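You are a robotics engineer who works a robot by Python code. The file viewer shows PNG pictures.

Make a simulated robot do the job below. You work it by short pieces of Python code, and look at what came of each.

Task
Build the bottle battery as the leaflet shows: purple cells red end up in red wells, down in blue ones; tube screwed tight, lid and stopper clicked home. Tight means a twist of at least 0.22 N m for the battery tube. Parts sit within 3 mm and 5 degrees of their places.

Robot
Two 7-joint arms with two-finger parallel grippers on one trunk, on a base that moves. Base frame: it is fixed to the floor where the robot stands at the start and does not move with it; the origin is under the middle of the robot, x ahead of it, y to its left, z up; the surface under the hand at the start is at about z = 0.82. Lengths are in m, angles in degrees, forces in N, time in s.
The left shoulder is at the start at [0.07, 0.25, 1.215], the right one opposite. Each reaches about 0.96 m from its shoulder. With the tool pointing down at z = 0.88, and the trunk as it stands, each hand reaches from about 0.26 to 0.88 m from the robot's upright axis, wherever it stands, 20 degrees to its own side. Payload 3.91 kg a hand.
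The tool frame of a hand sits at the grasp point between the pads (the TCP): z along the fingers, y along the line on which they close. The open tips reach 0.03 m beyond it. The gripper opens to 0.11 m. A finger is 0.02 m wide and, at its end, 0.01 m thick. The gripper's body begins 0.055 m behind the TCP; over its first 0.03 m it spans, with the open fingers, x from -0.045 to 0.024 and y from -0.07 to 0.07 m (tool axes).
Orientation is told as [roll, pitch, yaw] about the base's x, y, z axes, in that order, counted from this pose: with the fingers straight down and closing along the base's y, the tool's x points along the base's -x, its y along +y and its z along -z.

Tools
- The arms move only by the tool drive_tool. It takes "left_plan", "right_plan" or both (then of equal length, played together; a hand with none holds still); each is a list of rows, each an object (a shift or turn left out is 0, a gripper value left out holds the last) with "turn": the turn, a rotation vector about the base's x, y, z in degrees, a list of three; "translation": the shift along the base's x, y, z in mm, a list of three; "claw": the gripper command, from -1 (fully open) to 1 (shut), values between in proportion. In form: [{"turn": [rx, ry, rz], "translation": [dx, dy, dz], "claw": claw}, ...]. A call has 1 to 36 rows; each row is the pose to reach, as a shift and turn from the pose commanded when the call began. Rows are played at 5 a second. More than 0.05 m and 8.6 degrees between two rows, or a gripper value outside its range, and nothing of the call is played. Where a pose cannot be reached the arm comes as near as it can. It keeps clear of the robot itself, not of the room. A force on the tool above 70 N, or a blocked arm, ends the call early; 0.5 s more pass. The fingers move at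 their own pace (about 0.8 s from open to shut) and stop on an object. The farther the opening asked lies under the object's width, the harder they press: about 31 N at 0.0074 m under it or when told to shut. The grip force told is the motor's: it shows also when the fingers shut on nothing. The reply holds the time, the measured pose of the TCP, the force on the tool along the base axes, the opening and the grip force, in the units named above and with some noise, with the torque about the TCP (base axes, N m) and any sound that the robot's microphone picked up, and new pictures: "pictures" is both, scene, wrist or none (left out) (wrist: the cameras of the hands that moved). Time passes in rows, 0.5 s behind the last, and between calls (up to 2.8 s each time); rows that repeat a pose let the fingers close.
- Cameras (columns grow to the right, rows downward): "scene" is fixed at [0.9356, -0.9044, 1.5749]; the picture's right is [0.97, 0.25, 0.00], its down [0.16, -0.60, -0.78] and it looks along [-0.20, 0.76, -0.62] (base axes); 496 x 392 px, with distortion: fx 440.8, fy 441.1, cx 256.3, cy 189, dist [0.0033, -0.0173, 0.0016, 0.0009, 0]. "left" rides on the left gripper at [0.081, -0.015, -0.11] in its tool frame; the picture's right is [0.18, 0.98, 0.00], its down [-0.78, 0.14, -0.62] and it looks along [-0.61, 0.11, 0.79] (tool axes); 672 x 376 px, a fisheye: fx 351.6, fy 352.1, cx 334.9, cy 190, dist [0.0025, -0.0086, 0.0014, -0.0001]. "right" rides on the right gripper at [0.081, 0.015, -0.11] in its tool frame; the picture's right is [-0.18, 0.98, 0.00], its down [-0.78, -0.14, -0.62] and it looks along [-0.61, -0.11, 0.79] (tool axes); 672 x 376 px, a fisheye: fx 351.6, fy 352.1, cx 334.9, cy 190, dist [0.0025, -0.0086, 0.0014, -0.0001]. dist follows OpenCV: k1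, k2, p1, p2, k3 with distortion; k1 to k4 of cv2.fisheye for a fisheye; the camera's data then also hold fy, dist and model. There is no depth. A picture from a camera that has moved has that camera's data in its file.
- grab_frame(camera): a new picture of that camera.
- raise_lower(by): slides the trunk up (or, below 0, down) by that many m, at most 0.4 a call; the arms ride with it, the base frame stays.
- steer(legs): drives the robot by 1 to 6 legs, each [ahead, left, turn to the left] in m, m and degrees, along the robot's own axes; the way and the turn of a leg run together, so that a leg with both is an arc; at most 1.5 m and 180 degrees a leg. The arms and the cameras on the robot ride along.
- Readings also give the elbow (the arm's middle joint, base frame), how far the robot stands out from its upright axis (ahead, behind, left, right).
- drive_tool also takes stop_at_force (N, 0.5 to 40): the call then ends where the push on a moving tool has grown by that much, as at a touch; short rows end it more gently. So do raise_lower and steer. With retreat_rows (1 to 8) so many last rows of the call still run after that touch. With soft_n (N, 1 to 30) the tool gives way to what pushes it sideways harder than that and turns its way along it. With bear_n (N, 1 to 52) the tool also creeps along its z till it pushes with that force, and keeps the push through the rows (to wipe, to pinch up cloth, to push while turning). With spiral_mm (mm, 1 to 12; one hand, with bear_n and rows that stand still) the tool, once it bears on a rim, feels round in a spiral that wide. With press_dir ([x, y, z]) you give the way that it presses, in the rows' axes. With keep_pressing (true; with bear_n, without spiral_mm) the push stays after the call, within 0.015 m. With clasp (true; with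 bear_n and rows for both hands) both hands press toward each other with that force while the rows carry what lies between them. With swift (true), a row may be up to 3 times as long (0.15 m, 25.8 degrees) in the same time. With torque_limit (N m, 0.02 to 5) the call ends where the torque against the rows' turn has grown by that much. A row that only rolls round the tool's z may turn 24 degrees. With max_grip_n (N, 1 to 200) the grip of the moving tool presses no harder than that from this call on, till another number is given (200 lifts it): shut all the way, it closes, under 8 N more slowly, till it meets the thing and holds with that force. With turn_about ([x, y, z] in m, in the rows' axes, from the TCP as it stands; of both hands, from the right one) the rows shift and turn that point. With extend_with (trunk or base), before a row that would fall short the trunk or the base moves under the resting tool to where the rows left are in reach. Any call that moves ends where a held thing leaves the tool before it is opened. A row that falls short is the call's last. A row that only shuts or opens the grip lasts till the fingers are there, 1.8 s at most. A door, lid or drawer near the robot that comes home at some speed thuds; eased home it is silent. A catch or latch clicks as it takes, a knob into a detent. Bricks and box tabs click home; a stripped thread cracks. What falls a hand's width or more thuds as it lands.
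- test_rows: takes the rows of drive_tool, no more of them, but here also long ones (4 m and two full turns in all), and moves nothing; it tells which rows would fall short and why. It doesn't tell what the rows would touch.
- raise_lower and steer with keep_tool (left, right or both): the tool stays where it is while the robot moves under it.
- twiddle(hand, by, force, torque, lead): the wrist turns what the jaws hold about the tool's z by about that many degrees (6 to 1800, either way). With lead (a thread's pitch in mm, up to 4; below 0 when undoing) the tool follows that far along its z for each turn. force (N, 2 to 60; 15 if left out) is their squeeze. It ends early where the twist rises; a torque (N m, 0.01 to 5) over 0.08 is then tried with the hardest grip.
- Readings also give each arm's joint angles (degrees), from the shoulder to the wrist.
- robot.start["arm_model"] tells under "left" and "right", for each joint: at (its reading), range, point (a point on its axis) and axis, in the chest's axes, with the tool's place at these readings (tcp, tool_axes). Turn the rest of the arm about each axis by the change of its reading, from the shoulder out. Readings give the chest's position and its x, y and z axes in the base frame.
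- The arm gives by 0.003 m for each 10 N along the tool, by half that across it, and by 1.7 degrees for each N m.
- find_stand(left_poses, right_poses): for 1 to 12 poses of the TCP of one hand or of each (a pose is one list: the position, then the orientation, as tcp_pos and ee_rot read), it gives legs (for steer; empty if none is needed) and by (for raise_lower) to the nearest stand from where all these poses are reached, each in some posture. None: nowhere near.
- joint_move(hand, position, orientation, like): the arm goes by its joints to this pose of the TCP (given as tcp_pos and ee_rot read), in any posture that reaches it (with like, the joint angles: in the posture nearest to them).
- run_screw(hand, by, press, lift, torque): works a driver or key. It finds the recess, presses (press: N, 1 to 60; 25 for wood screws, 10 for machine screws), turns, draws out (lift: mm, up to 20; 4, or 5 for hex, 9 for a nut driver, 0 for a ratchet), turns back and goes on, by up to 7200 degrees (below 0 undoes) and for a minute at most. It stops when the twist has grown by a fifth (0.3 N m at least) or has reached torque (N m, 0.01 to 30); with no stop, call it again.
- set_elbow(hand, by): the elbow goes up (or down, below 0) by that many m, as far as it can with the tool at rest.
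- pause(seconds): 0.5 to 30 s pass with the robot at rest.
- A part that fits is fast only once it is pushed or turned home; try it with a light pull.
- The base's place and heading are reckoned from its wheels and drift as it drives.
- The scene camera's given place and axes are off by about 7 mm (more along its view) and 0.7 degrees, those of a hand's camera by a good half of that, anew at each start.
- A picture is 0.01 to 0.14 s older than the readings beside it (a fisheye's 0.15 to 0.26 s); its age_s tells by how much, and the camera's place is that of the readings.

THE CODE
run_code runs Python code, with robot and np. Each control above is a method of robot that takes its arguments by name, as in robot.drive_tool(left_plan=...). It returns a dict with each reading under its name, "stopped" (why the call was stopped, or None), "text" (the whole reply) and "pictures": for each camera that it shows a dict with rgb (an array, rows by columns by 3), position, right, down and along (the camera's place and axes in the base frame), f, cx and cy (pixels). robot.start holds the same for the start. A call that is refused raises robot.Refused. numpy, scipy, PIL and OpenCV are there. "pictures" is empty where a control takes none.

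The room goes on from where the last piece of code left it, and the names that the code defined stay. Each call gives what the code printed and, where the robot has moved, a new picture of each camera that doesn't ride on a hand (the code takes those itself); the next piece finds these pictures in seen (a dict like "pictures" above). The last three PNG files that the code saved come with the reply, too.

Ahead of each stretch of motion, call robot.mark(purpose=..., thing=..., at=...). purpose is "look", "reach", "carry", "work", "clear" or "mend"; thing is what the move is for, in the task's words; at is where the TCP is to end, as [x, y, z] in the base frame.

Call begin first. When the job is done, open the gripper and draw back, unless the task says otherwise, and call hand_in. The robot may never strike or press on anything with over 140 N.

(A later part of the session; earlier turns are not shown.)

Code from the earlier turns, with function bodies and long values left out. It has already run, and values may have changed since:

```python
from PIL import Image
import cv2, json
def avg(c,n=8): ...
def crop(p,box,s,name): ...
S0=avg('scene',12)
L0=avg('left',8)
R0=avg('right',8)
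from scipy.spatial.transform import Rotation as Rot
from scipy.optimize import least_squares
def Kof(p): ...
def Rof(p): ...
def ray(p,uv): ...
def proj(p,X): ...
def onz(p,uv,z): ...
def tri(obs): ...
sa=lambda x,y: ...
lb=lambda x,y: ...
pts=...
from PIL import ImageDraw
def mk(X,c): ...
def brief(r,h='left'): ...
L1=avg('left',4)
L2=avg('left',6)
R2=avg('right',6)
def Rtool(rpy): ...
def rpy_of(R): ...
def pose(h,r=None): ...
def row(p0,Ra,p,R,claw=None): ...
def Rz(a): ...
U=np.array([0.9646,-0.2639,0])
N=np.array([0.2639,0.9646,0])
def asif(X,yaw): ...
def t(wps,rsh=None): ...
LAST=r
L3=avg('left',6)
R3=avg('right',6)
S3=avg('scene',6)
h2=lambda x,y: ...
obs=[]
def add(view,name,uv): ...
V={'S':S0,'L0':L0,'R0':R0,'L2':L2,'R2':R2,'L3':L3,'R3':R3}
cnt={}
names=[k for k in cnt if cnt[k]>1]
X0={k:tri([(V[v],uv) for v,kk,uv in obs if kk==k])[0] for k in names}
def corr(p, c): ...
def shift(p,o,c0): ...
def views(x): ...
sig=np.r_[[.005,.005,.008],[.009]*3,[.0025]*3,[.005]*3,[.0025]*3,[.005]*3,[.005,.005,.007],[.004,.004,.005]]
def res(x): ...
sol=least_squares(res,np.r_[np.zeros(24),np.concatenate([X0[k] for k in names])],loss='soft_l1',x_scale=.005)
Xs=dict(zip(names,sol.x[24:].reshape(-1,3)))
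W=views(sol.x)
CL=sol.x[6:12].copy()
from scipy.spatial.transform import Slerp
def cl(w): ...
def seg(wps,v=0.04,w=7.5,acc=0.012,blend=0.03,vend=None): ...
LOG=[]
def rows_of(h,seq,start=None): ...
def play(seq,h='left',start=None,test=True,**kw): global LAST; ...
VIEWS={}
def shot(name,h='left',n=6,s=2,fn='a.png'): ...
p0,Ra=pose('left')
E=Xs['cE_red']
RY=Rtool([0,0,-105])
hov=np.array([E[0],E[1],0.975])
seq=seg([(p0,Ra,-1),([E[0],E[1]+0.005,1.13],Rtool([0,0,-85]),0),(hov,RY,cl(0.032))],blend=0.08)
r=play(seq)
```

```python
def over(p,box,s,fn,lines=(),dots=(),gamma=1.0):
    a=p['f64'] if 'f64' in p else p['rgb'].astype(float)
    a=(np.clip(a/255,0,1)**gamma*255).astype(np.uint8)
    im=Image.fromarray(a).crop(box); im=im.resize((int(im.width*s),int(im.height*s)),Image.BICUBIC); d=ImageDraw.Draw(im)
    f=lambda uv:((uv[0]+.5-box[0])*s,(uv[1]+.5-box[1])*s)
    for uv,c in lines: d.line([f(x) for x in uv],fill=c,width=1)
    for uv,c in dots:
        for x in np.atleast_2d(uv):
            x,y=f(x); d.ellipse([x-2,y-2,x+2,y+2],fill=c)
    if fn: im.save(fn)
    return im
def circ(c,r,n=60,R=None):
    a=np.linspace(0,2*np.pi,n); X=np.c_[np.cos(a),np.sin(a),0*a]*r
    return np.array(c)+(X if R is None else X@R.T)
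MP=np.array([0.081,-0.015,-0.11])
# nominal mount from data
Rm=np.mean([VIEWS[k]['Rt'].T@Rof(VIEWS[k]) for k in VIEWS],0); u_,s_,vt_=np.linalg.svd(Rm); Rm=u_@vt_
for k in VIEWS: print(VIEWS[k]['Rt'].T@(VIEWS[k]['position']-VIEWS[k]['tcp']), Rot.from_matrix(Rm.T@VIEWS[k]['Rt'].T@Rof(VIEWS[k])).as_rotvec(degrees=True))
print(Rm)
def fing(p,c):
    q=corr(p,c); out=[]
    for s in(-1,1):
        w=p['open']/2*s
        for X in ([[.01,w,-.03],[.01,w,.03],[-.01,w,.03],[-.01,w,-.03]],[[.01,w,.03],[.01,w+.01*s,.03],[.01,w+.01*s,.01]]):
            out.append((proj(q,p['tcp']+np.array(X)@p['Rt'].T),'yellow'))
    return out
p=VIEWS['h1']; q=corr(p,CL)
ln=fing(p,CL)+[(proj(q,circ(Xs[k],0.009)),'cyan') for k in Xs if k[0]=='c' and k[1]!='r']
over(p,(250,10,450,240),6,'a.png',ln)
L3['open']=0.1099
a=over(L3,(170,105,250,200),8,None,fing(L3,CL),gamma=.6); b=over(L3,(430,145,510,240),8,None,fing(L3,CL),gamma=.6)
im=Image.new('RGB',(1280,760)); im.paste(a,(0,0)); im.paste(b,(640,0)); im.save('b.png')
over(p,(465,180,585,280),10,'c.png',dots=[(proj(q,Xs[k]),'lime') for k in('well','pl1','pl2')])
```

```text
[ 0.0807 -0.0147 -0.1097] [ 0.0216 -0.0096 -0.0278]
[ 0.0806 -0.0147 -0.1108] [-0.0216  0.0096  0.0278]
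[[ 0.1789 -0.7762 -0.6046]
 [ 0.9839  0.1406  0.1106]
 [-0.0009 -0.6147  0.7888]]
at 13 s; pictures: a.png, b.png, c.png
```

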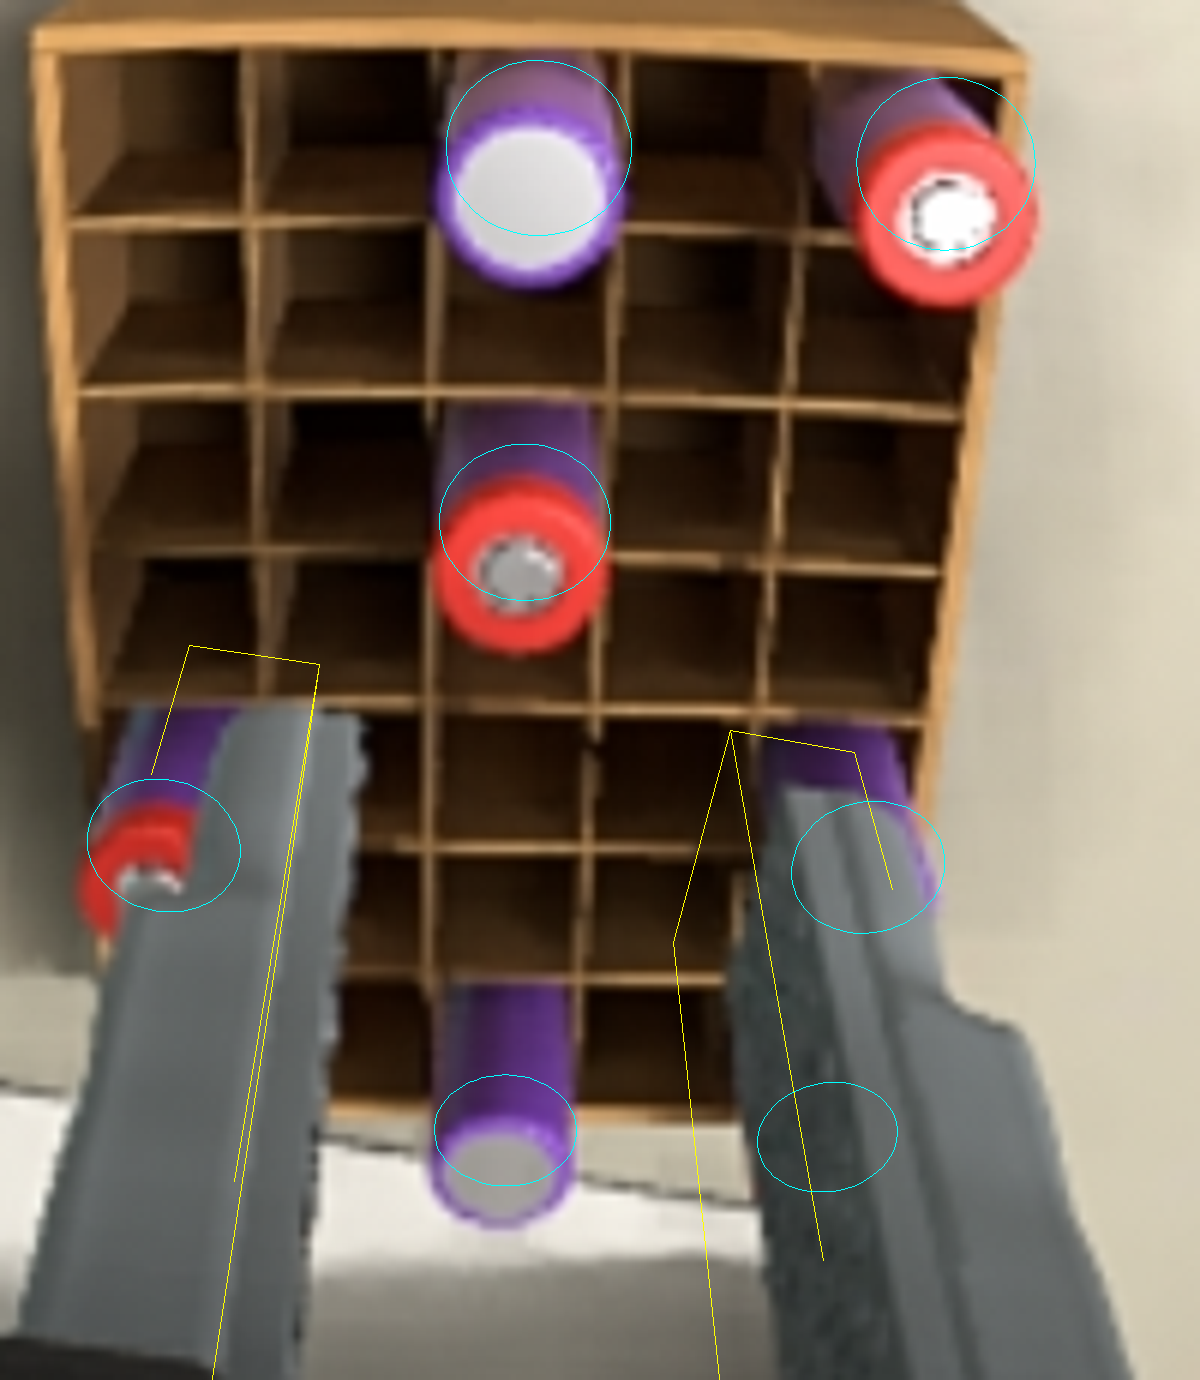

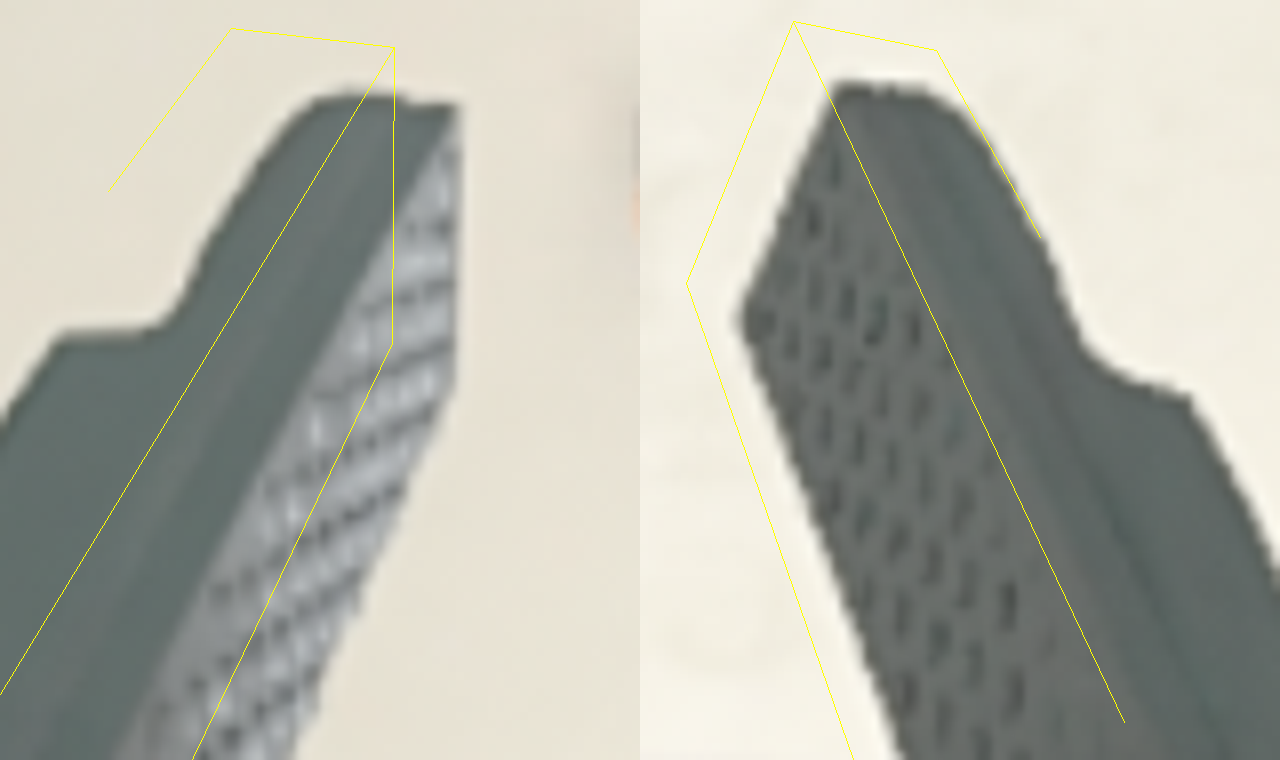

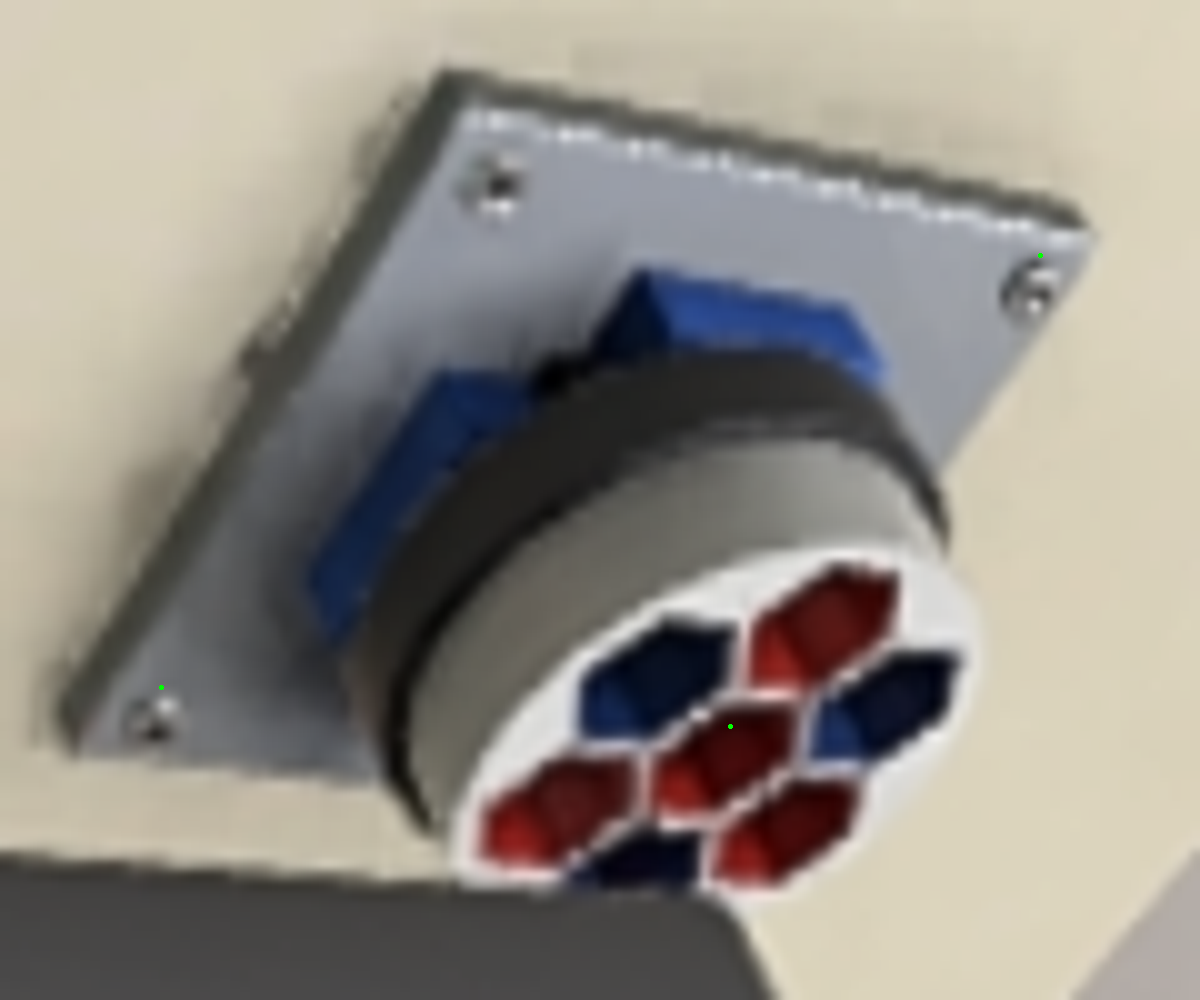

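```python
MP=np.array([0.081,-0.015,-0.110])
def tool_of(p):
    Rt=Rof(p)@Rm.T; return p['position']-Rt@MP,Rt
for nm,p in (('L0',L0),('L1',L1),('L2',L2),('L3',L3),('h1',VIEWS['h1'])):
    t_,R_=tool_of(p); print(nm,t_,rpy_of(R_))
    p['tcp'],p['Rt']=t_,R_
print('commanded shift',hov-p0,'true shift',VIEWS['h1']['tcp']-L3['tcp'])
cr=lambda box,s:(lambda x,y:(box[0]+x/s-.5,box[1]+y/s-.5))
a_=cr((250,10),6); c_=cr((465,180),10)
for k,uv in {'cF_neg':a_(530,198),'cG_red':a_(946,216),'cE_red':a_(518,571),'cB_neg':a_(499,1172),'crate1':a_(1027,52),'crate2':a_(33,35),'pl1':c_(153,720),'pl2':c_(1031,294),'well':c_(724,759)}.items(): add('h1',k,uv)
b1=cr((170,105),8); b2=cr((430,145),8)
FO=[([.01,-.055,.03],b1(460,102)),([-.01,-.055,.03],b1(455,385)),([.01,.055,.03],b2(833-640,82)),([-.01,.055,.03],b2(735-640,318)),([.01,-.0159,.03],a_(367,716)),([.01,.0159,.03],a_(780,790)),([-.01,.0159,.03],a_(725,975))]
toolcam=dict(L3); toolcam['position']=MP; toolcam['right'],toolcam['down'],toolcam['along']=Rm.T
def res2(x):
    W=views(x); W['h1']=corr(VIEWS['h1'],x[6:12]); Xs=dict(zip(names,x[27:].reshape(-1,3)))
    e=[(proj(W[v],Xs[k])-uv)/0.5 for v,k,uv in obs if k in Xs]
    tc=corr(toolcam,x[6:12]); dz,dw,dy=x[24:27]
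    e+=[(proj(tc,np.array(X)+[np.sign(X[0])*dw,np.sign(X[1])*dy,dz])-uv)/0.7 for X,uv in FO]
    return np.r_[np.concatenate(e),x[:24]/sig,x[24:27]/[.001,.001,.0005]]
sol2=least_squares(res2,np.r_[sol.x[:24],0,0,0,sol.x[24:]],loss='soft_l1',x_scale=.005)
print(np.sqrt(np.mean(sol2.fun**2))); print(sol2.x[:27].reshape(-1,3))
Xs=dict(zip(names,sol2.x[27:].reshape(-1,3)))
for k in names: print(k,Xs[k],'u,n',round(Xs[k]@U,4),round(Xs[k]@N,4))
W=views(sol2.x); CL=sol2.x[6:12].copy(); SC=W['S']
n0=2*len([1 for v,k,uv in obs if k in Xs]); print(sol2.fun[n0-18:n0+14].round(1))
cov=np.linalg.inv(sol2.jac.T@sol2.jac); print(np.sqrt(np.diag(cov))[6:12], np.sqrt(np.diag(cov))[27:].reshape(-1,3)[4])
print('green',onz(W['R0'],(154,0),0.82))
```

```text
L0 [0.4956 0.2378 1.1259] [ 0.0007 -0.0205 -0.0305]
L1 [0.4982 0.238  1.2067] [-0.0423  0.0282 -0.0813]
L2 [0.609  0.1065 1.2071] [ 0.0146 -0.0053 -9.6962]
L3 [ 0.5831 -0.1487  1.2066] [  0.0719   0.1168 -21.284 ]
h1 [ 0.6069 -0.0456  0.9771] [  -0.3718   -0.1169 -104.9159]
commanded shift [ 0.0252  0.1014 -0.2319] true shift [ 0.0238  0.1032 -0.2295]
0.8466522619199299
[[ 0.0004 -0.001  -0.017 ]
 [ 0.0028 -0.0082  0.0008]
 [-0.0029 -0.0021 -0.004 ]
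 [ 0.005   0.0009 -0.0015]
 [-0.0036 -0.0012  0.0084]
 [-0.0032  0.0062  0.0053]
 [-0.0009 -0.0019 -0.0096]
 [-0.0025 -0.0039 -0.0029]
 [-0.0002 -0.0007 -0.    ]]
cA_red [ 0.5595 -0.0863  0.8827] u,n 0.5625 0.0644
cB_neg [ 0.5952 -0.1314  0.8831] u,n 0.6088 0.0303
cC_red [ 0.6364 -0.1357  0.8822] u,n 0.6497 0.0371
cD_neg [ 0.6407 -0.0949  0.8832] u,n 0.643 0.0775
cE_red [ 0.6039 -0.05    0.8824] u,n 0.5957 0.1112
cF_neg [ 0.6082 -0.0094  0.8826] u,n 0.5892 0.1514
cG_red [ 0.649  -0.0133  0.8818] u,n 0.6295 0.1585
lidtop [0.5789 0.1187 0.849 ] u,n 0.5271 0.2673
post [0.7273 0.1327 0.8426] u,n 0.6665 0.3199
tubetop [0.6919 0.3063 0.9125] u,n 0.5866 0.4781
stop [ 0.7267 -0.3045  0.83  ] u,n 0.7814 -0.102
well [ 0.8107 -0.2403  0.8628] u,n 0.8454 -0.0179
pl1 [ 0.759  -0.2696  0.8222] u,n 0.8033 -0.0598
pl2 [ 0.8645 -0.2123  0.8224] u,n 0.89 0.0233
crate1 [ 0.6635 -0.0015  0.8531] u,n 0.6405 0.1736
crate2 [0.5556 0.0093 0.8569] u,n 0.5334 0.1556
lt [ 0.523  -0.1674  1.0789] u,n 0.5486 -0.0235
lb [ 0.6659 -0.2114  0.8197] u,n 0.6981 -0.0282
[ 0.8  0.7 -0.6  0.2  0.7  0.3  0.8 -0.4 -0.6  0.4  0.6 -0.1 -0.4 -0.2 -0.9 -0.2 -1.3 -0.  -0.5  0.3 -0.5 -1.6  0.8 -0.4  0.2 -0.  -0.2  0.5 -1.6 -1.2 -1.8
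  0.8]
[0.0004 0.0007 0.0012 0.0019 0.002  0.002 ] [0.0004 0.0004 0.0014]
green [ 0.3492 -0.4341  0.82  ]
at 13 s; pictures: none, as the robot has not moved
```

```python
for i in range(4):
    g=robot.grab_frame(camera='left'); p=g['pictures']['left']; t_,R_=tool_of(p); print(t_,rpy_of(R_),p['age_s'],np.abs(p['rgb']-VIEWS['h1']['f64']).mean())
print(LAST['text'])
print(robot.test_rows(left_plan=[{'translation':[0,0,-70]}]))
AM=robot.start['arm_model']
def fk(h,r):
    m=AM[h]; q=np.array(r[h+'_joint angles'])-m['at']; R=np.eye(3); t=np.zeros(3); J=[]
    for a,pt,d in zip(m['axis'],m['point'],q):
        a=np.array(a)/np.linalg.norm(a); pt=np.array(pt); J.append(R@pt+t)
        Ri=Rot.from_rotvec(a*np.radians(d)).as_matrix(); t=R@(pt-Ri@pt)+t; R=R@Ri
    C=np.array(r['chest axes']).T; c=np.array(r['chest position'])
    return c+C@(R@m['tcp']+t), C@R@np.array(m['tool_axes']).T, [c+C@j for j in J]
a,b,J=fk('left',LAST); print(a,rpy_of(b))
```

```text
[ 0.6069 -0.0456  0.9771] [  -0.3718   -0.1169 -104.9159] 0.205 1.937237692432174
[ 0.6069 -0.0456  0.9771] [  -0.3718   -0.1169 -104.9159] 0.205 3.849236471701565
[ 0.6069 -0.0456  0.9771] [  -0.3718   -0.1169 -104.9159] 0.205 5.25114487469042
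[ 0.6069 -0.0456  0.9771] [  -0.3718   -0.1169 -104.9159] 0.205 4.17356515781549
time: 13.1
left_tcp_pos: [0.6067, -0.0451, 0.9762]
left_ee_rot: [-0.4, -0.1, -104.9]
left_contact_force: [-0.3, -0.3, -0.5]
left_moment: [-0.01, -0.02, 0.03]
left_opening: 0.0318
left_finger_force: 0.0
left_joint angles: [64.5, 66.7, -80.6, 116.7, 75.0, -82.0, -33.5]
left_elbow: [0.4694, 0.2978, 1.2268]
right_tcp_pos: [0.3554, -0.5726, 1.1727]
right_ee_rot: [0.1, 0.1, -21.2]
right_contact_force: [-0.5, -0.2, 0.7]
right_moment: [-0.02, 0.0, 0.03]
right_opening: 0.11
right_finger_force: 0.1
right_joint angles: [67.0, 51.9, -50.6, 128.6, -88.4, 114.9, -107.8]
right_elbow: [0.1239, -0.8179, 1.2077]
left joints allow a turn about the tool's z of: [140.0, -210.0]
trunk travel left (down, up): [-0.731, 0.209]
robot x, y, heading: [0.0286, -0.1877, -21.0]
stands out: [0.541, 0.29, 0.686, 0.636]
chest position: [0.0383, -0.1887, 1.2967]
chest axes: [[0.9323, -0.3617, -0.0032], [0.3617, 0.9323, -0.0003], [0.0031, -0.0009, 1.0]]
stops so far: 1
{'stopped': None, 'text': 'every row is in reach', 'every row is in reach': '', 'pictures': {}}
[ 0.6033 -0.0428  0.9769] [  -0.267    -0.1236 -104.9209]
at 13 s; pictures: scene
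```

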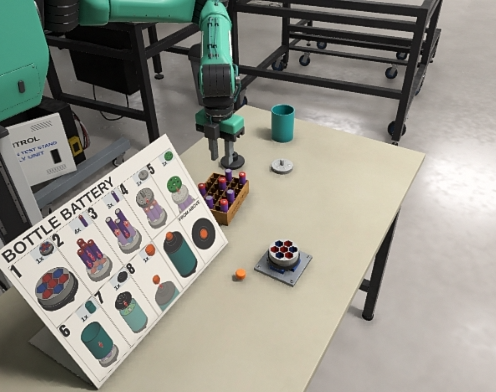

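```python
def here(h='left'):
    p=robot.grab_frame(camera=h)['pictures'][h]; t_,R_=tool_of(p); a,b=pose(h)
    return (t_+a)/2, Rot.from_matrix([R_,b]).mean().as_matrix()
def shot(name,h='left',n=6,s=2,fn='a.png'):
    p=avg(h,n); p['ctcp'],p['cRt']=tool_of(p); p['rtcp'],p['rRt']=pose(h); p['tcp'],p['Rt']=here(h); p['open']=LAST[h+'_opening']; VIEWS[name]=p
    print(name,'cam-derived',p['ctcp'],rpy_of(p['cRt']).round(2),'reading',p['rtcp'])
    if fn: crop(p,(0,0,672,376),s,fn)
    return p
def mark(pu,th,at): robot.mark(purpose=pu,thing=th,at=[round(float(x),4) for x in at])
st=here(); E=Xs['cE_red']; g=np.array([E[0],E[1],0.8995])
mark('reach','purple cell, red end up',g)
seq=seg([(st[0],st[1],cl(.032)),([g[0],g[1],0.935],RY,cl(.030)),(g,RY,cl(.030))],v=0.03,acc=0.008)+[(g,RY,1.0)]
r=play(seq,start=st)
p=shot('g1')
```

```text
7 rows; err mm [-2.7  1.1 -0.9]
t 15.2 stop None | left [0.6012, -0.0489, 0.8986] [0.2, -0.1, -105.0] F [0.3, -0.7, -0.2] M [-0.05, 0.03, -0.01] open 0.017 grip 31.0 q [59.4, 63.5, -85.4, 112.3, 67.8, -74.0, -32.4] elb [0.475, 0.2858, 1.1978]
   >> left joints allow a turn about the tool's z of: [140.0, -210.0]
   >> stops so far: 1
g1 cam-derived [ 0.6027 -0.0501  0.8985] [   0.35   -0.09 -105.03] reading [ 0.6012 -0.0489  0.8986]
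at 15 s; pictures: scene, a.png
```

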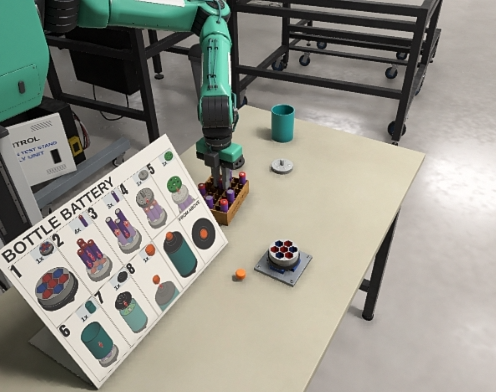

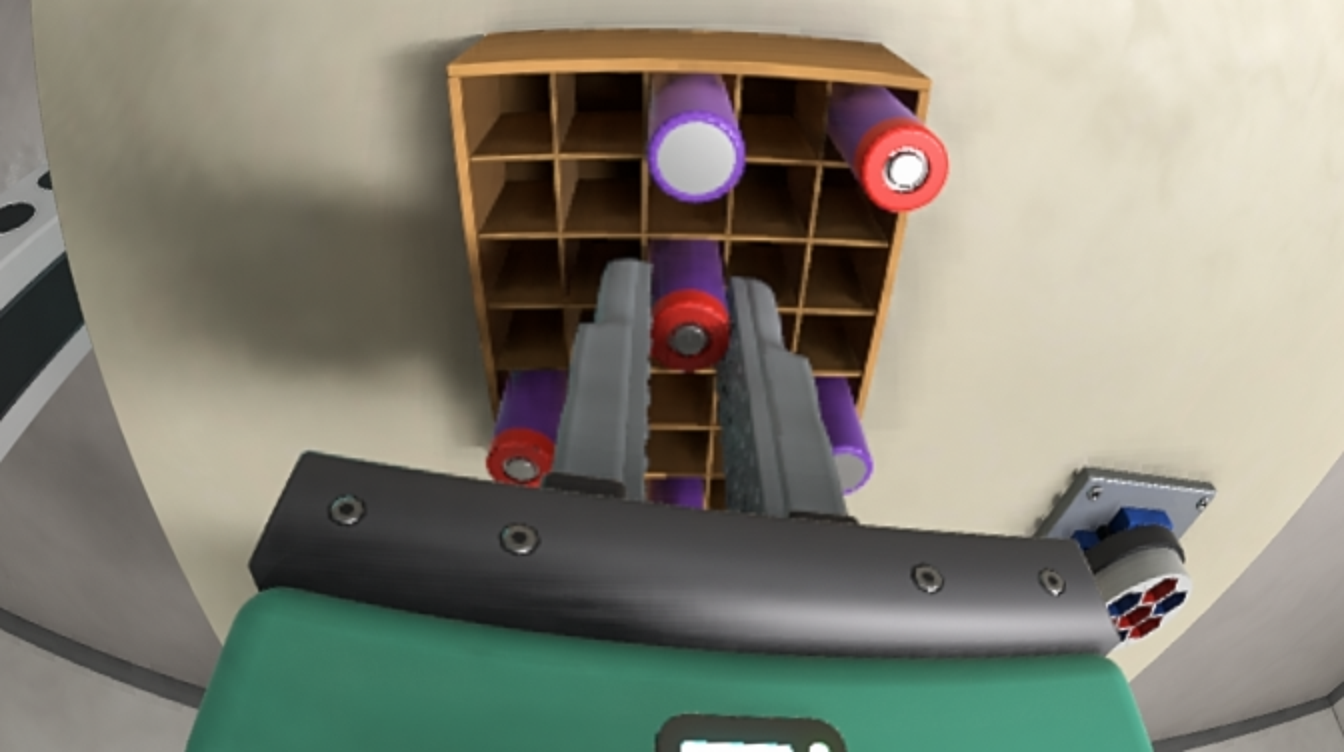

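```python
CMD=[np.array([0.6026,-0.0497,0.8989]),Rtool([0.3,-0.1,-105])]
def go(seq,gain=0.3,**kw):
    """play seq from the tracked commanded pose"""
    r=play(seq,start=(CMD[0],CMD[1]),**kw)
    m=here()
    if r['stopped'] or kw.get('bear_n') or kw.get('soft_n'): CMD[0],CMD[1]=m
    else:
        e=m[0]-seq[-1][0]; er=Rot.from_matrix(m[1]@seq[-1][1].T).as_rotvec()
        print('  mean err mm',(e*1000).round(1),'deg',np.degrees(er).round(2))
        CMD[0]=np.array(seq[-1][0])+gain*e; CMD[1]=Rot.from_rotvec(gain*er).as_matrix()@seq[-1][1]
    return r
WC=Xs['well'].copy()
hv=np.array([WC[0],WC[1],0.958])
mark('carry','purple cell, red end up',hv)
a=CMD[0]
seq=seg([(a,CMD[1],None),([a[0],a[1],1.0],RY,None),([hv[0],hv[1],0.995],RY,None),(hv,RY,None)],blend=0.035)
r=go(seq,gain=0)
p=shot('w1')
over(p,(270,70,420,220),8,'b.png')
```

```text
14 rows; err mm [-169.   154.1   40.8]
t 17.0 stop stopped in row 7 (left hand): the held thing left the tool; the commanded pose is now the measured one | left [0.6417, -0.0862, 0.9988] [-0.1, 0.0, -105.1] F [-0.5, 0.7, 0.1] M [0.01, -0.02, 0.03] open 0.0 grip 23.7 q [68.3, 59.6, -79.3, 110.2, 76.9, -86.2, -33.7] elb [0.5064, 0.2562, 1.2215]
   >> left joints allow a turn about the tool's z of: [140.0, -210.0]
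   >> stops so far: 1
   >> stopped in row 7 (left hand): the held thing left the tool; the commanded pose is now the measured one
w1 cam-derived [ 0.6417 -0.086   1.0006] [  -0.09    0.01 -104.99] reading [ 0.6417 -0.0862  0.9988]
at 17 s; pictures: scene, a.png, b.png
```

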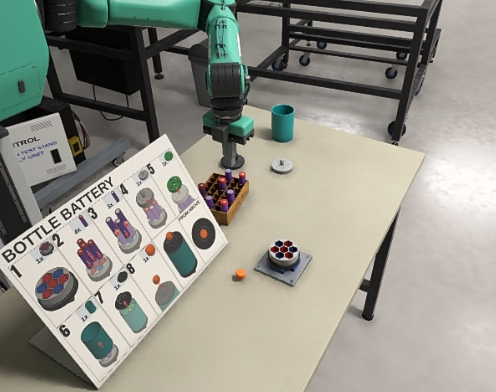

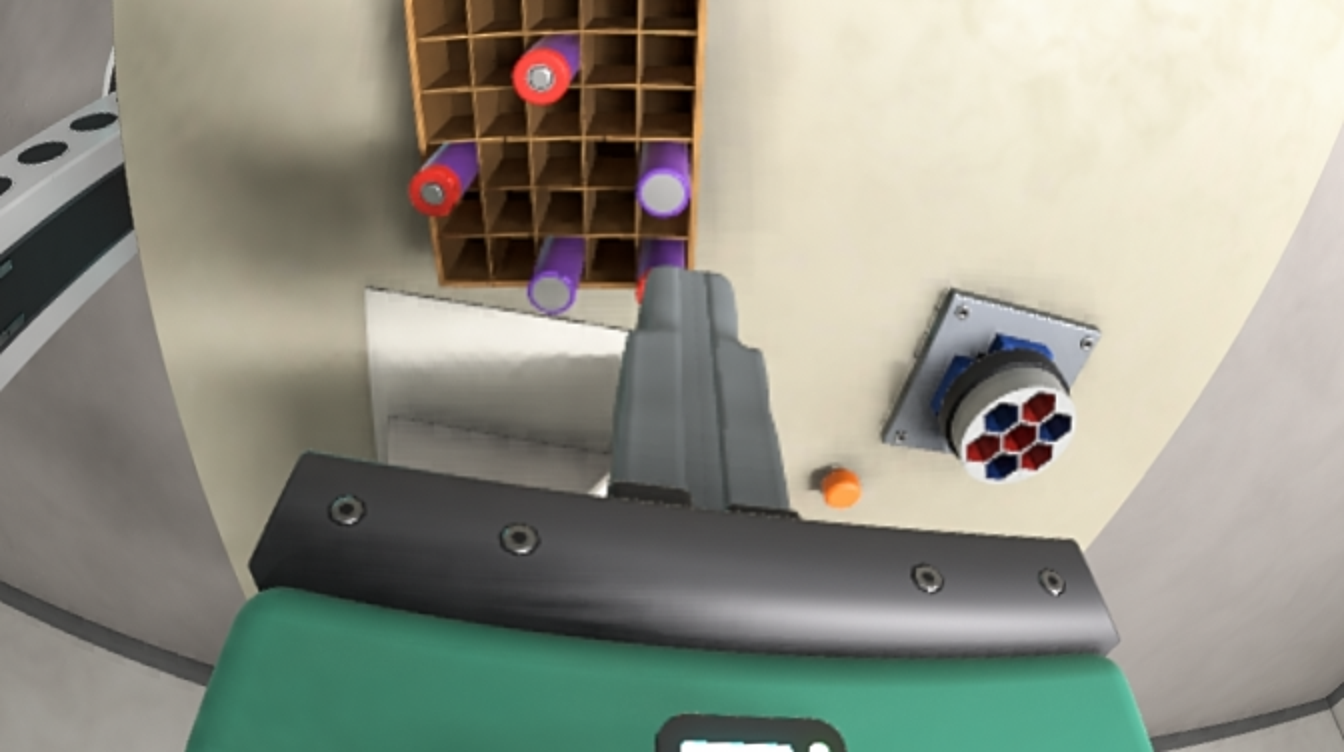

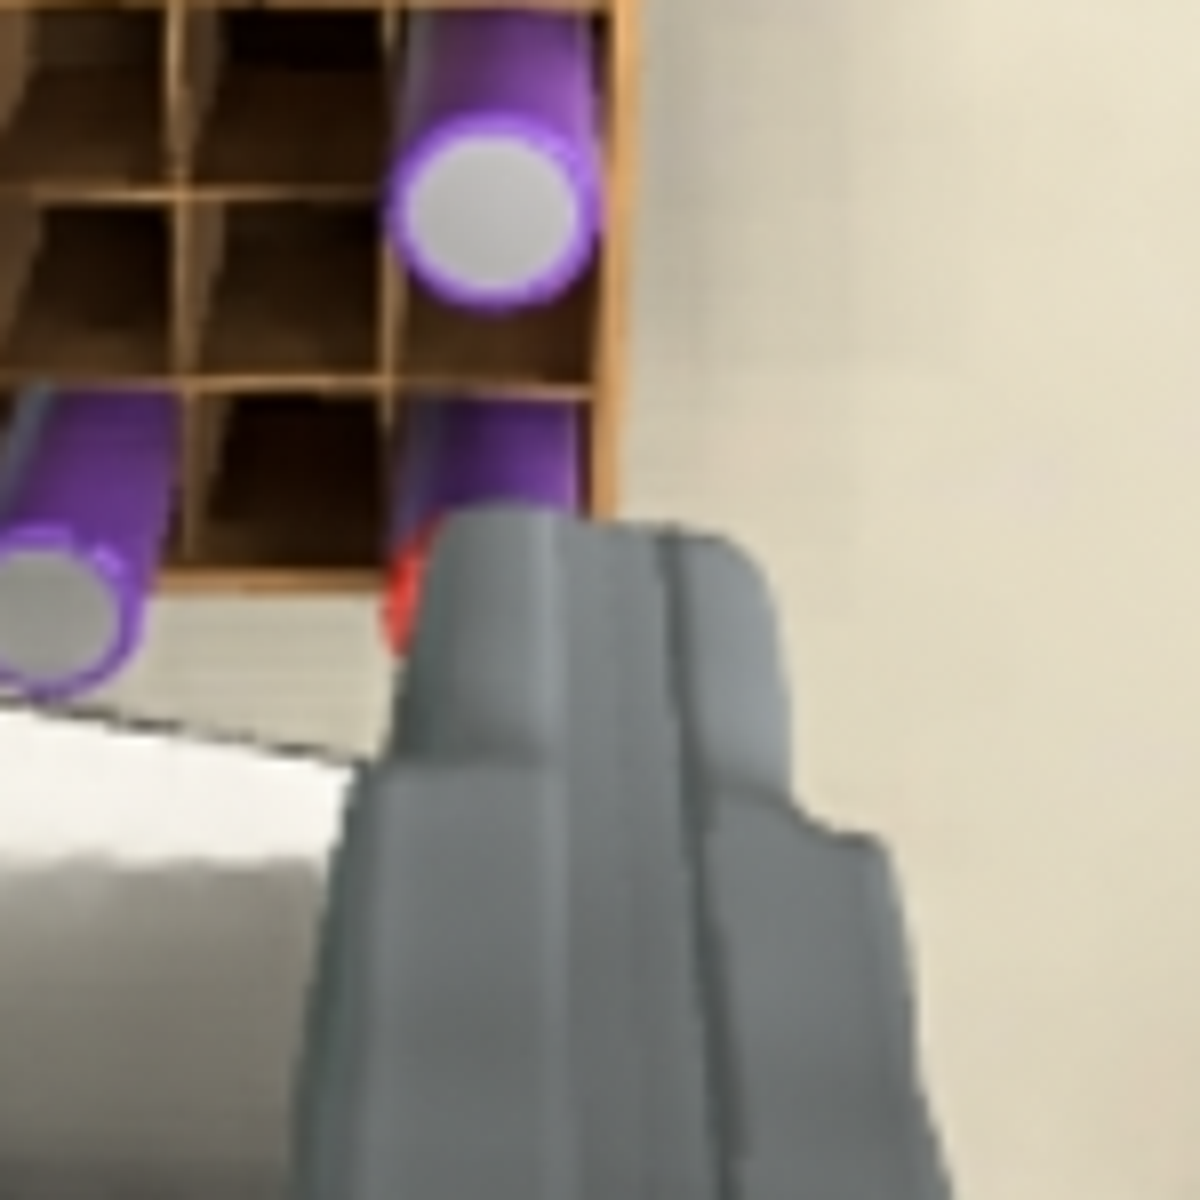

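```python
p=VIEWS['g1']; q=corr(p,CL)
ln=fing(p,CL)+[(proj(q,circ(Xs[k],0.009)),'cyan') for k in Xs if k[0]=='c' and k[1]!='r']
over(p,(280,100,420,260),8,'a.png',ln,gamma=.7)
tc=corr(toolcam,CL)
for z in (0.012,0.0155,0.02,0.025): print(z,onz(tc,(344.5,168.5),z))
S4=avg('scene',8)
a=over(S3,(190,160,260,230),10,None); b=over(S4,(190,160,260,230),10,None)
im=Image.new('RGB',(1400,700)); im.paste(a,(0,0)); im.paste(b,(700,0)); im.save('b.png')
p=VIEWS['w1']; q=corr(p,CL)
ln=fing(p,CL)+[(proj(q,circ(Xs[k],0.009)),'cyan') for k in Xs if k[0]=='c' and k[1]!='r']
over(p,(190,0,400,180),6,'c.png',ln,gamma=.7)
print(LOG[-1]['text'])
```

```text
0.012 [0.0026 0.0007 0.012 ]
0.0155 [0.0003 0.0013 0.0155]
0.02 [-0.0027  0.002   0.02  ]
0.025 [-0.006   0.0027  0.025 ]
time: 17.0
left_tcp_pos: [0.6417, -0.0862, 0.9988]
left_ee_rot: [-0.1, 0.0, -105.1]
left_contact_force: [-0.5, 0.7, 0.1]
left_moment: [0.01, -0.02, 0.03]
left_opening: 0.0
left_finger_force: 23.7
left_joint angles: [68.3, 59.6, -79.3, 110.2, 76.9, -86.2, -33.7]
left_elbow: [0.5064, 0.2562, 1.2215]
right_tcp_pos: [0.353, -0.5707, 1.1743]
right_ee_rot: [-0.1, -0.1, -21.1]
right_contact_force: [-0.7, 0.2, -0.1]
right_moment: [-0.04, -0.02, 0.0]
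right_opening: 0.11
right_finger_force: 0.1
right_joint angles: [67.0, 52.0, -50.6, 128.8, -88.3, 114.8, -107.7]
right_elbow: [0.1211, -0.8214, 1.2071]
left joints allow a turn about the tool's z of: [140.0, -210.0]
trunk travel left (down, up): [-0.731, 0.209]
robot x, y, heading: [0.0286, -0.1877, -21.0]
stands out: [0.587, 0.29, 0.664, 0.635]
chest position: [0.0361, -0.1876, 1.2981]
chest axes: [[0.9321, -0.3622, -0.0011], [0.3622, 0.9321, -0.0013], [0.0015, 0.0008, 1.0]]
stops so far: 1
stopped in row 7 (left hand): the held thing left the tool; the commanded pose is now the measured one
at 17 s; pictures: a.png, b.png, c.png
```

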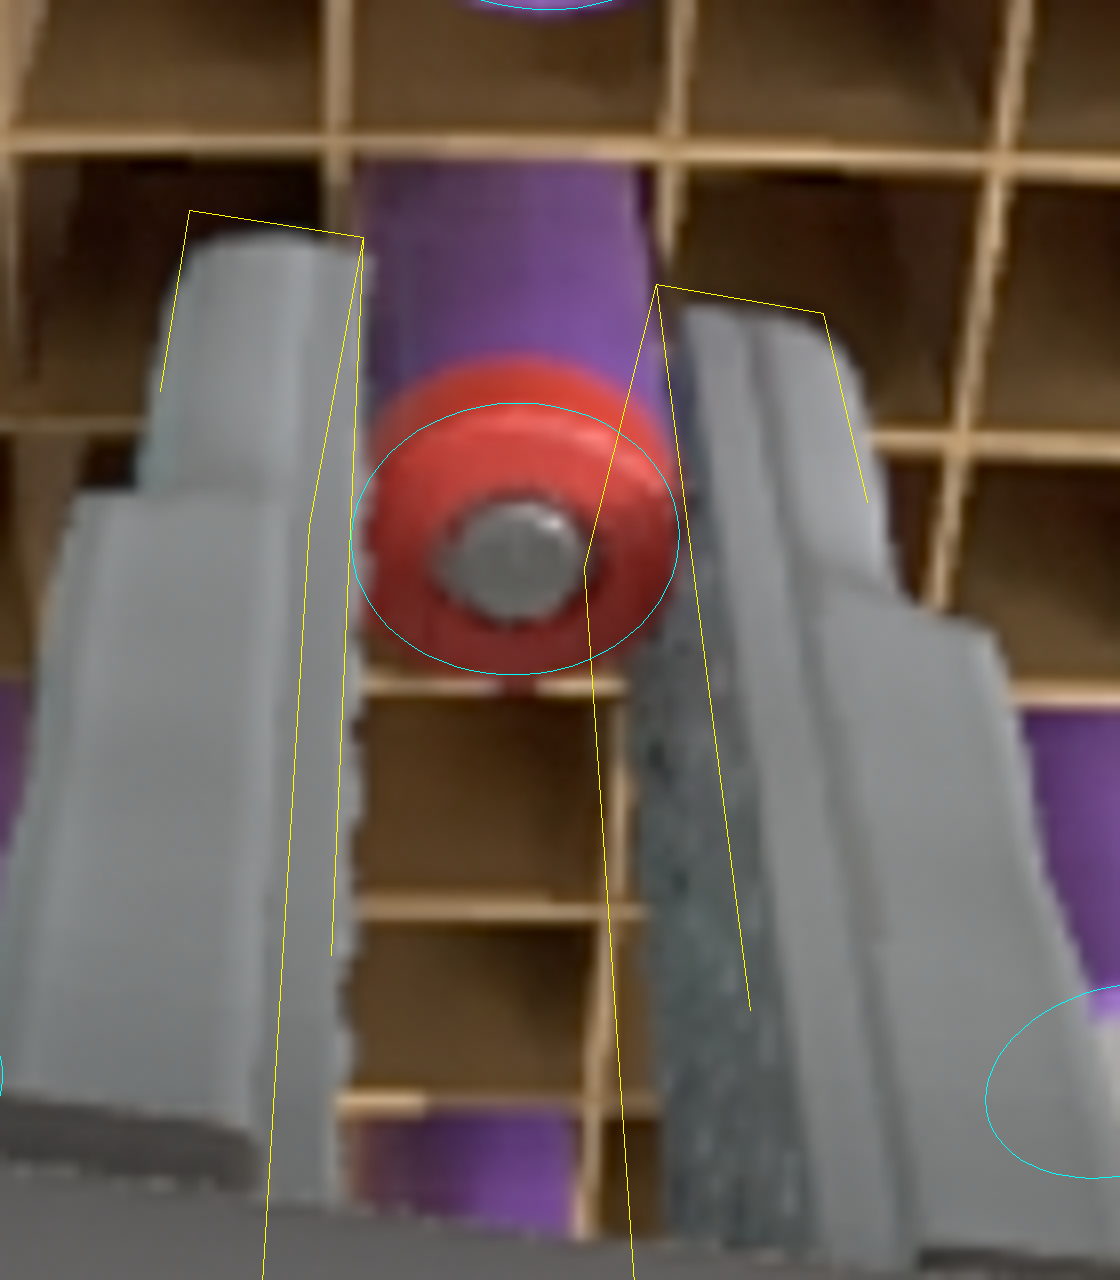

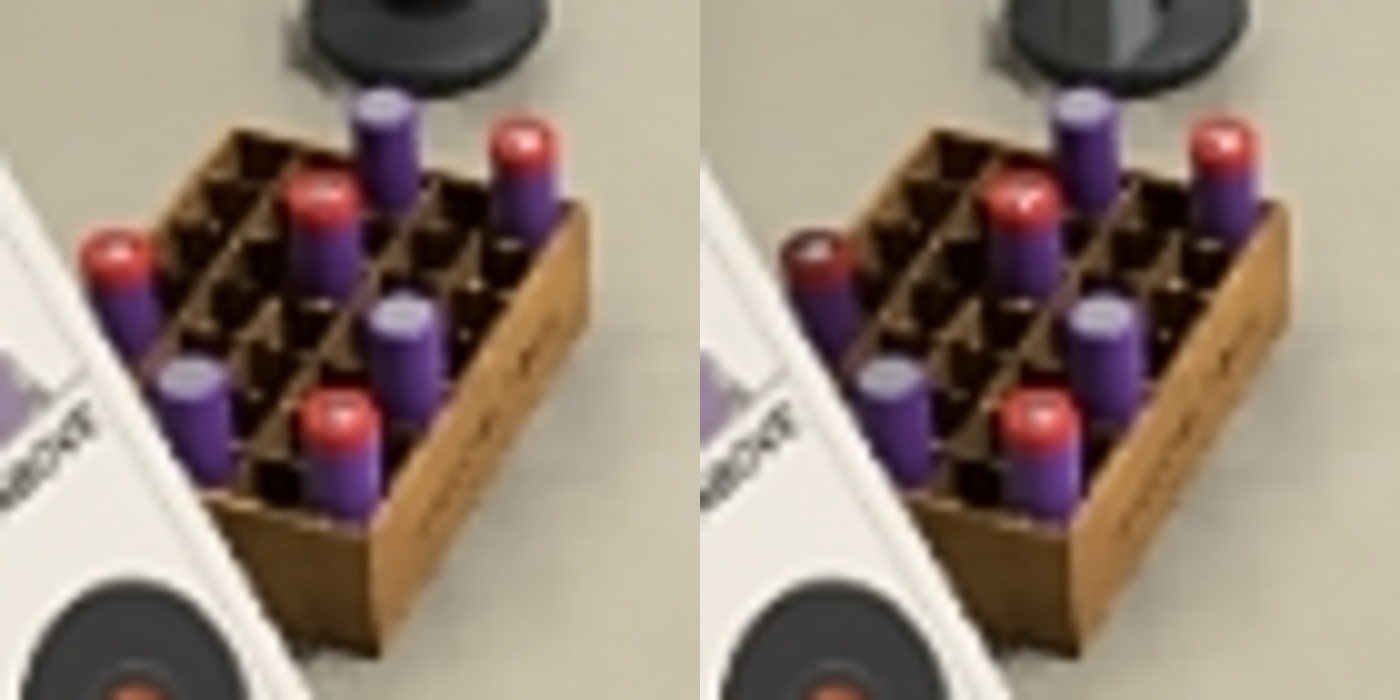

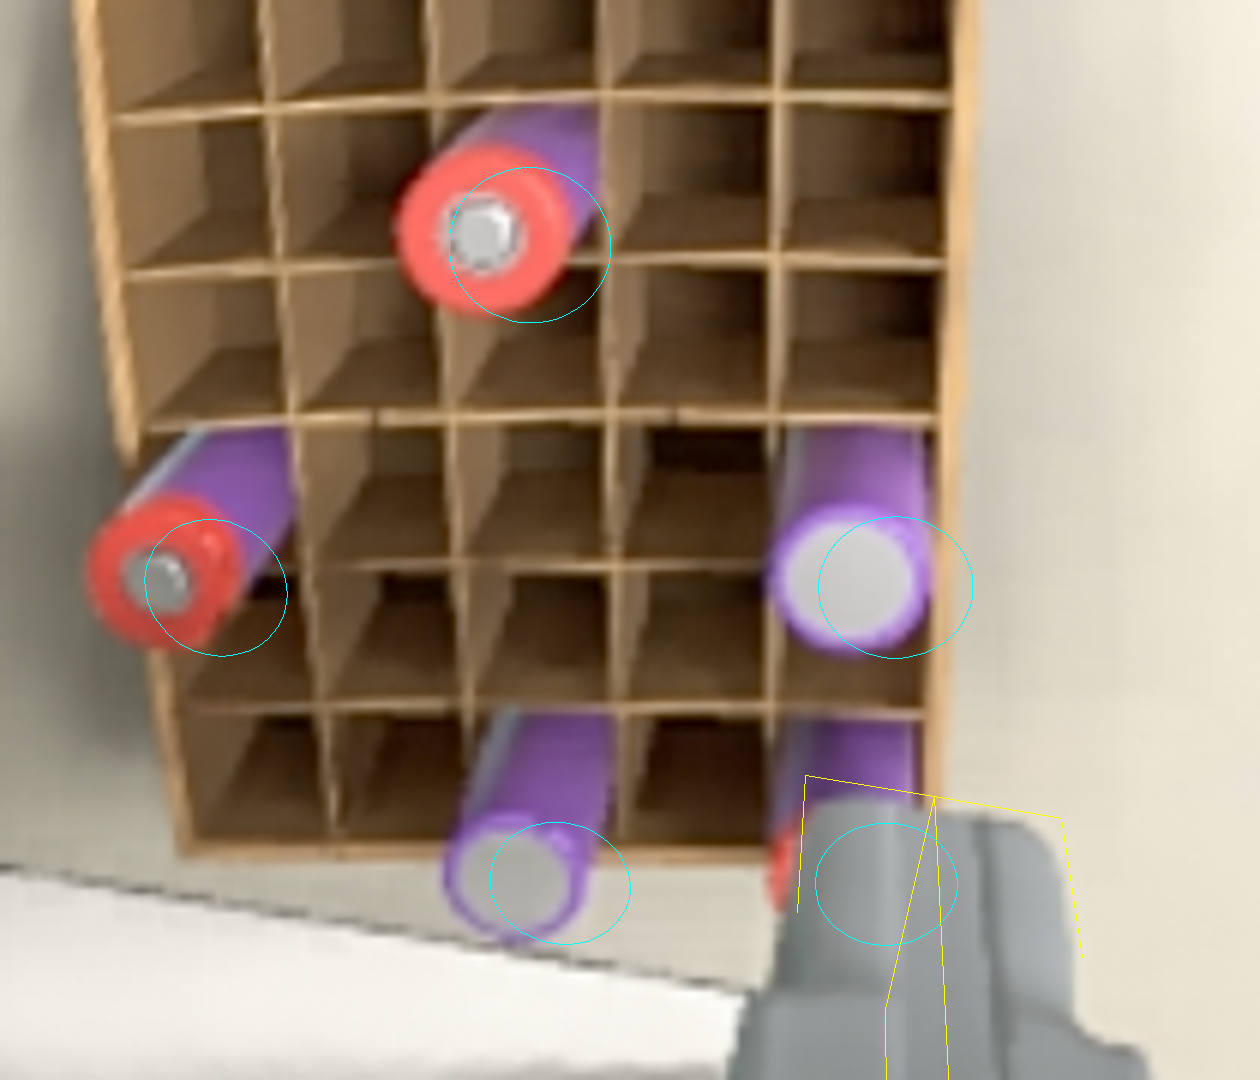

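```python
def bil(img,uv):
    uv=np.asarray(uv,np.float32); sh=uv.shape[:-1]; m=uv.reshape(1,-1,2)
    return cv2.remap(img.astype(np.float32),m[...,0],m[...,1],cv2.INTER_CUBIC,borderMode=cv2.BORDER_REPLICATE).reshape(*sh,-1)
def patch_shift(a,b,box):
    g=lambda p:cv2.cvtColor(p['f64'].astype(np.float32),cv2.COLOR_RGB2GRAY)[box[1]:box[3],box[0]:box[2]]
    Wm=np.eye(2,3,dtype=np.float32)
    cc,Wm=cv2.findTransformECC(g(a),g(b),Wm,cv2.MOTION_TRANSLATION,(3,100,1e-6),None,3); return Wm[:,2]
prev=None
for i in range(3):
    r=robot.pause(seconds=0.5); LAST=r
    p=shot('p%d'%i,fn=None,n=3)
    print(r['time'],r['right_tcp_pos'],r['chest position'],r['chest axes'][2],r['left_joint angles'],r['left_contact_force'])
    if prev is not None: print('image shift',patch_shift(prev,p,(210,5,350,110)))
    prev=p
```

```text
p0 cam-derived [ 0.645  -0.0867  0.9986] [  -0.24    0.1  -105.02] reading [ 0.6437 -0.0856  0.9974]
17.6 [0.354, -0.5724, 1.1726] [0.0385, -0.1893, 1.297] [0.003, -0.0009, 1.0] [68.3, 59.5, -79.3, 110.1, 77.0, -86.3, -33.8] [-0.6, 0.6, 0.1]
p1 cam-derived [ 0.6452 -0.087   0.9983] [  -0.26    0.1  -105.03] reading [ 0.644  -0.0858  0.9971]
18.1 [0.3545, -0.5727, 1.1724] [0.0388, -0.1896, 1.297] [0.0033, -0.0011, 1.0] [68.3, 59.5, -79.3, 110.0, 77.0, -86.2, -33.9] [-0.4, 0.2, 0.2]
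image shift [1.2503 1.1011]
p2 cam-derived [ 0.6453 -0.0869  0.9983] [  -0.26    0.11 -105.03] reading [ 0.644  -0.0857  0.9971]
18.6 [0.3545, -0.5727, 1.1724] [0.0388, -0.1895, 1.297] [0.0033, -0.0011, 1.0] [68.3, 59.5, -79.3, 110.0, 77.0, -86.2, -33.9] [-0.2, -0.2, -0.1]
image shift [0.4405 0.0781]
at 19 s; pictures: scene
```

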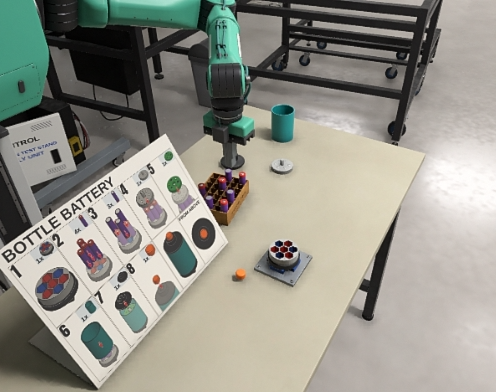

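```python
def edges(p,q,X,T,rng=3.0,feat=None,sign=0,minstr=6):
    """search image edges near model points X with tangents T; returns uv, normal, strength"""
    uv=np.atleast_2d(proj(q,X)); t=np.atleast_2d(proj(q,X+T*1e-4))-uv; t/=np.linalg.norm(t,axis=1)[:,None]; nn=np.c_[t[:,1],-t[:,0]]
    s=np.arange(-rng-.5,rng+.51,.125)
    img=p['f64'] if feat is None else feat(p['f64'])
    prof=np.mean([bil(img,uv[:,None]+s[None,:,None]*nn[:,None]+k*t[:,None]) for k in(-.5,0,.5)],0)
    d=prof[:,8:]-prof[:,:-8]; sc=s[4:-4]
    g=np.linalg.norm(d,axis=2) if sign==0 else sign*d[...,0]
    i=g.argmax(1); stg=g.max(1); ok=(i>0)&(i<len(sc)-1)&(stg>minstr)&(uv[:,0]>3)&(uv[:,0]<668)&(uv[:,1]>3)&(uv[:,1]<372)
    off=np.zeros(len(uv))
    for j in np.where(ok)[0]:
        w=np.clip(g[j]-.6*stg[j],0,None)*(np.abs(sc-sc[i[j]])<1.3); off[j]=(w*sc).sum()/w.sum()
    return uv+off[:,None]*nn,nn,ok
def cpts(c,r,n=48,a0=0,a1=360):
    a=np.radians(np.linspace(a0,a1,n,endpoint=(a1-a0)<360)); return np.array(c)+r*np.c_[np.cos(a),np.sin(a),0*a],np.c_[-np.sin(a),np.cos(a),0*a]
def fitcirc(p,c,r,q=None,rngs=(4,2,1.5),fixr=False,a0=0,a1=360,mask=None,**kw):
    q=q or corr(p,CL); c=np.array(c,float)
    for rng in rngs:
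        X,T=cpts(c,r,60,a0,a1); uv,nn,ok=edges(p,q,X,T,rng,**kw)
        if mask is not None: ok&=mask(uv)
        Y=onz(q,uv[ok],c[2])
        f=lambda x:(np.hypot(Y[:,0]-x[0],Y[:,1]-x[1])-(r if fixr else x[2]))*1000
        s=least_squares(f,[c[0],c[1],r],loss='cauchy',f_scale=.15,x_scale=.001); c[:2]=s.x[:2]; r=r if fixr else s.x[2]
    return c,r,float(np.median(np.abs(s.fun))),uv[ok]
def wellc(h,k): return np.array(h[:3])+(0 if k==6 else h[4]*np.array([np.cos(np.radians(h[3]+60*k)),np.sin(np.radians(h[3]+60*k)),0]))
def hexpts(h,ks=range(7),ts=(-.28,-.14,0,.14,.28)):
    X=[];T=[]
    for k in ks:
        c=wellc(h,k)
        for j in range(6):
            a=np.radians(h[3]+60*j); n_=np.array([np.cos(a),np.sin(a),0]); t_=np.array([-n_[1],n_[0],0])
            for s in ts: X.append(c+n_*h[5]/2+t_*s*h[5]*.577); T.append(t_)
    return np.array(X),np.array(T)
def hexlines(q,h):
    return [(proj(q,[wellc(h,k)+h[5]*.57735*np.array([np.cos(np.radians(h[3]+30+60*j)),np.sin(np.radians(h[3]+30+60*j)),0]) for j in range(7)]),'lime') for k in range(7)]
green=lambda a:a[...,1:2]
p=VIEWS['p2']; q=corr(p,CL)
print('well guess',onz(q,h2(1020,437),0.8628))
HW=np.array([*Xs['well'],13,0.0208,0.0190])
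ln=hexlines(q,HW)
over(p,(465,175,560,255),12,'a.png',ln)
ln=[(proj(q,circ(Xs[k],0.009)),'cyan') for k in Xs if k[0]=='c' and k[1]!='r']
over(p,(190,0,400,180),6,'b.png',ln,gamma=.7)
```

```text
well guess [ 0.8111 -0.2406  0.8628]
at 19 s; pictures: a.png, b.png
```

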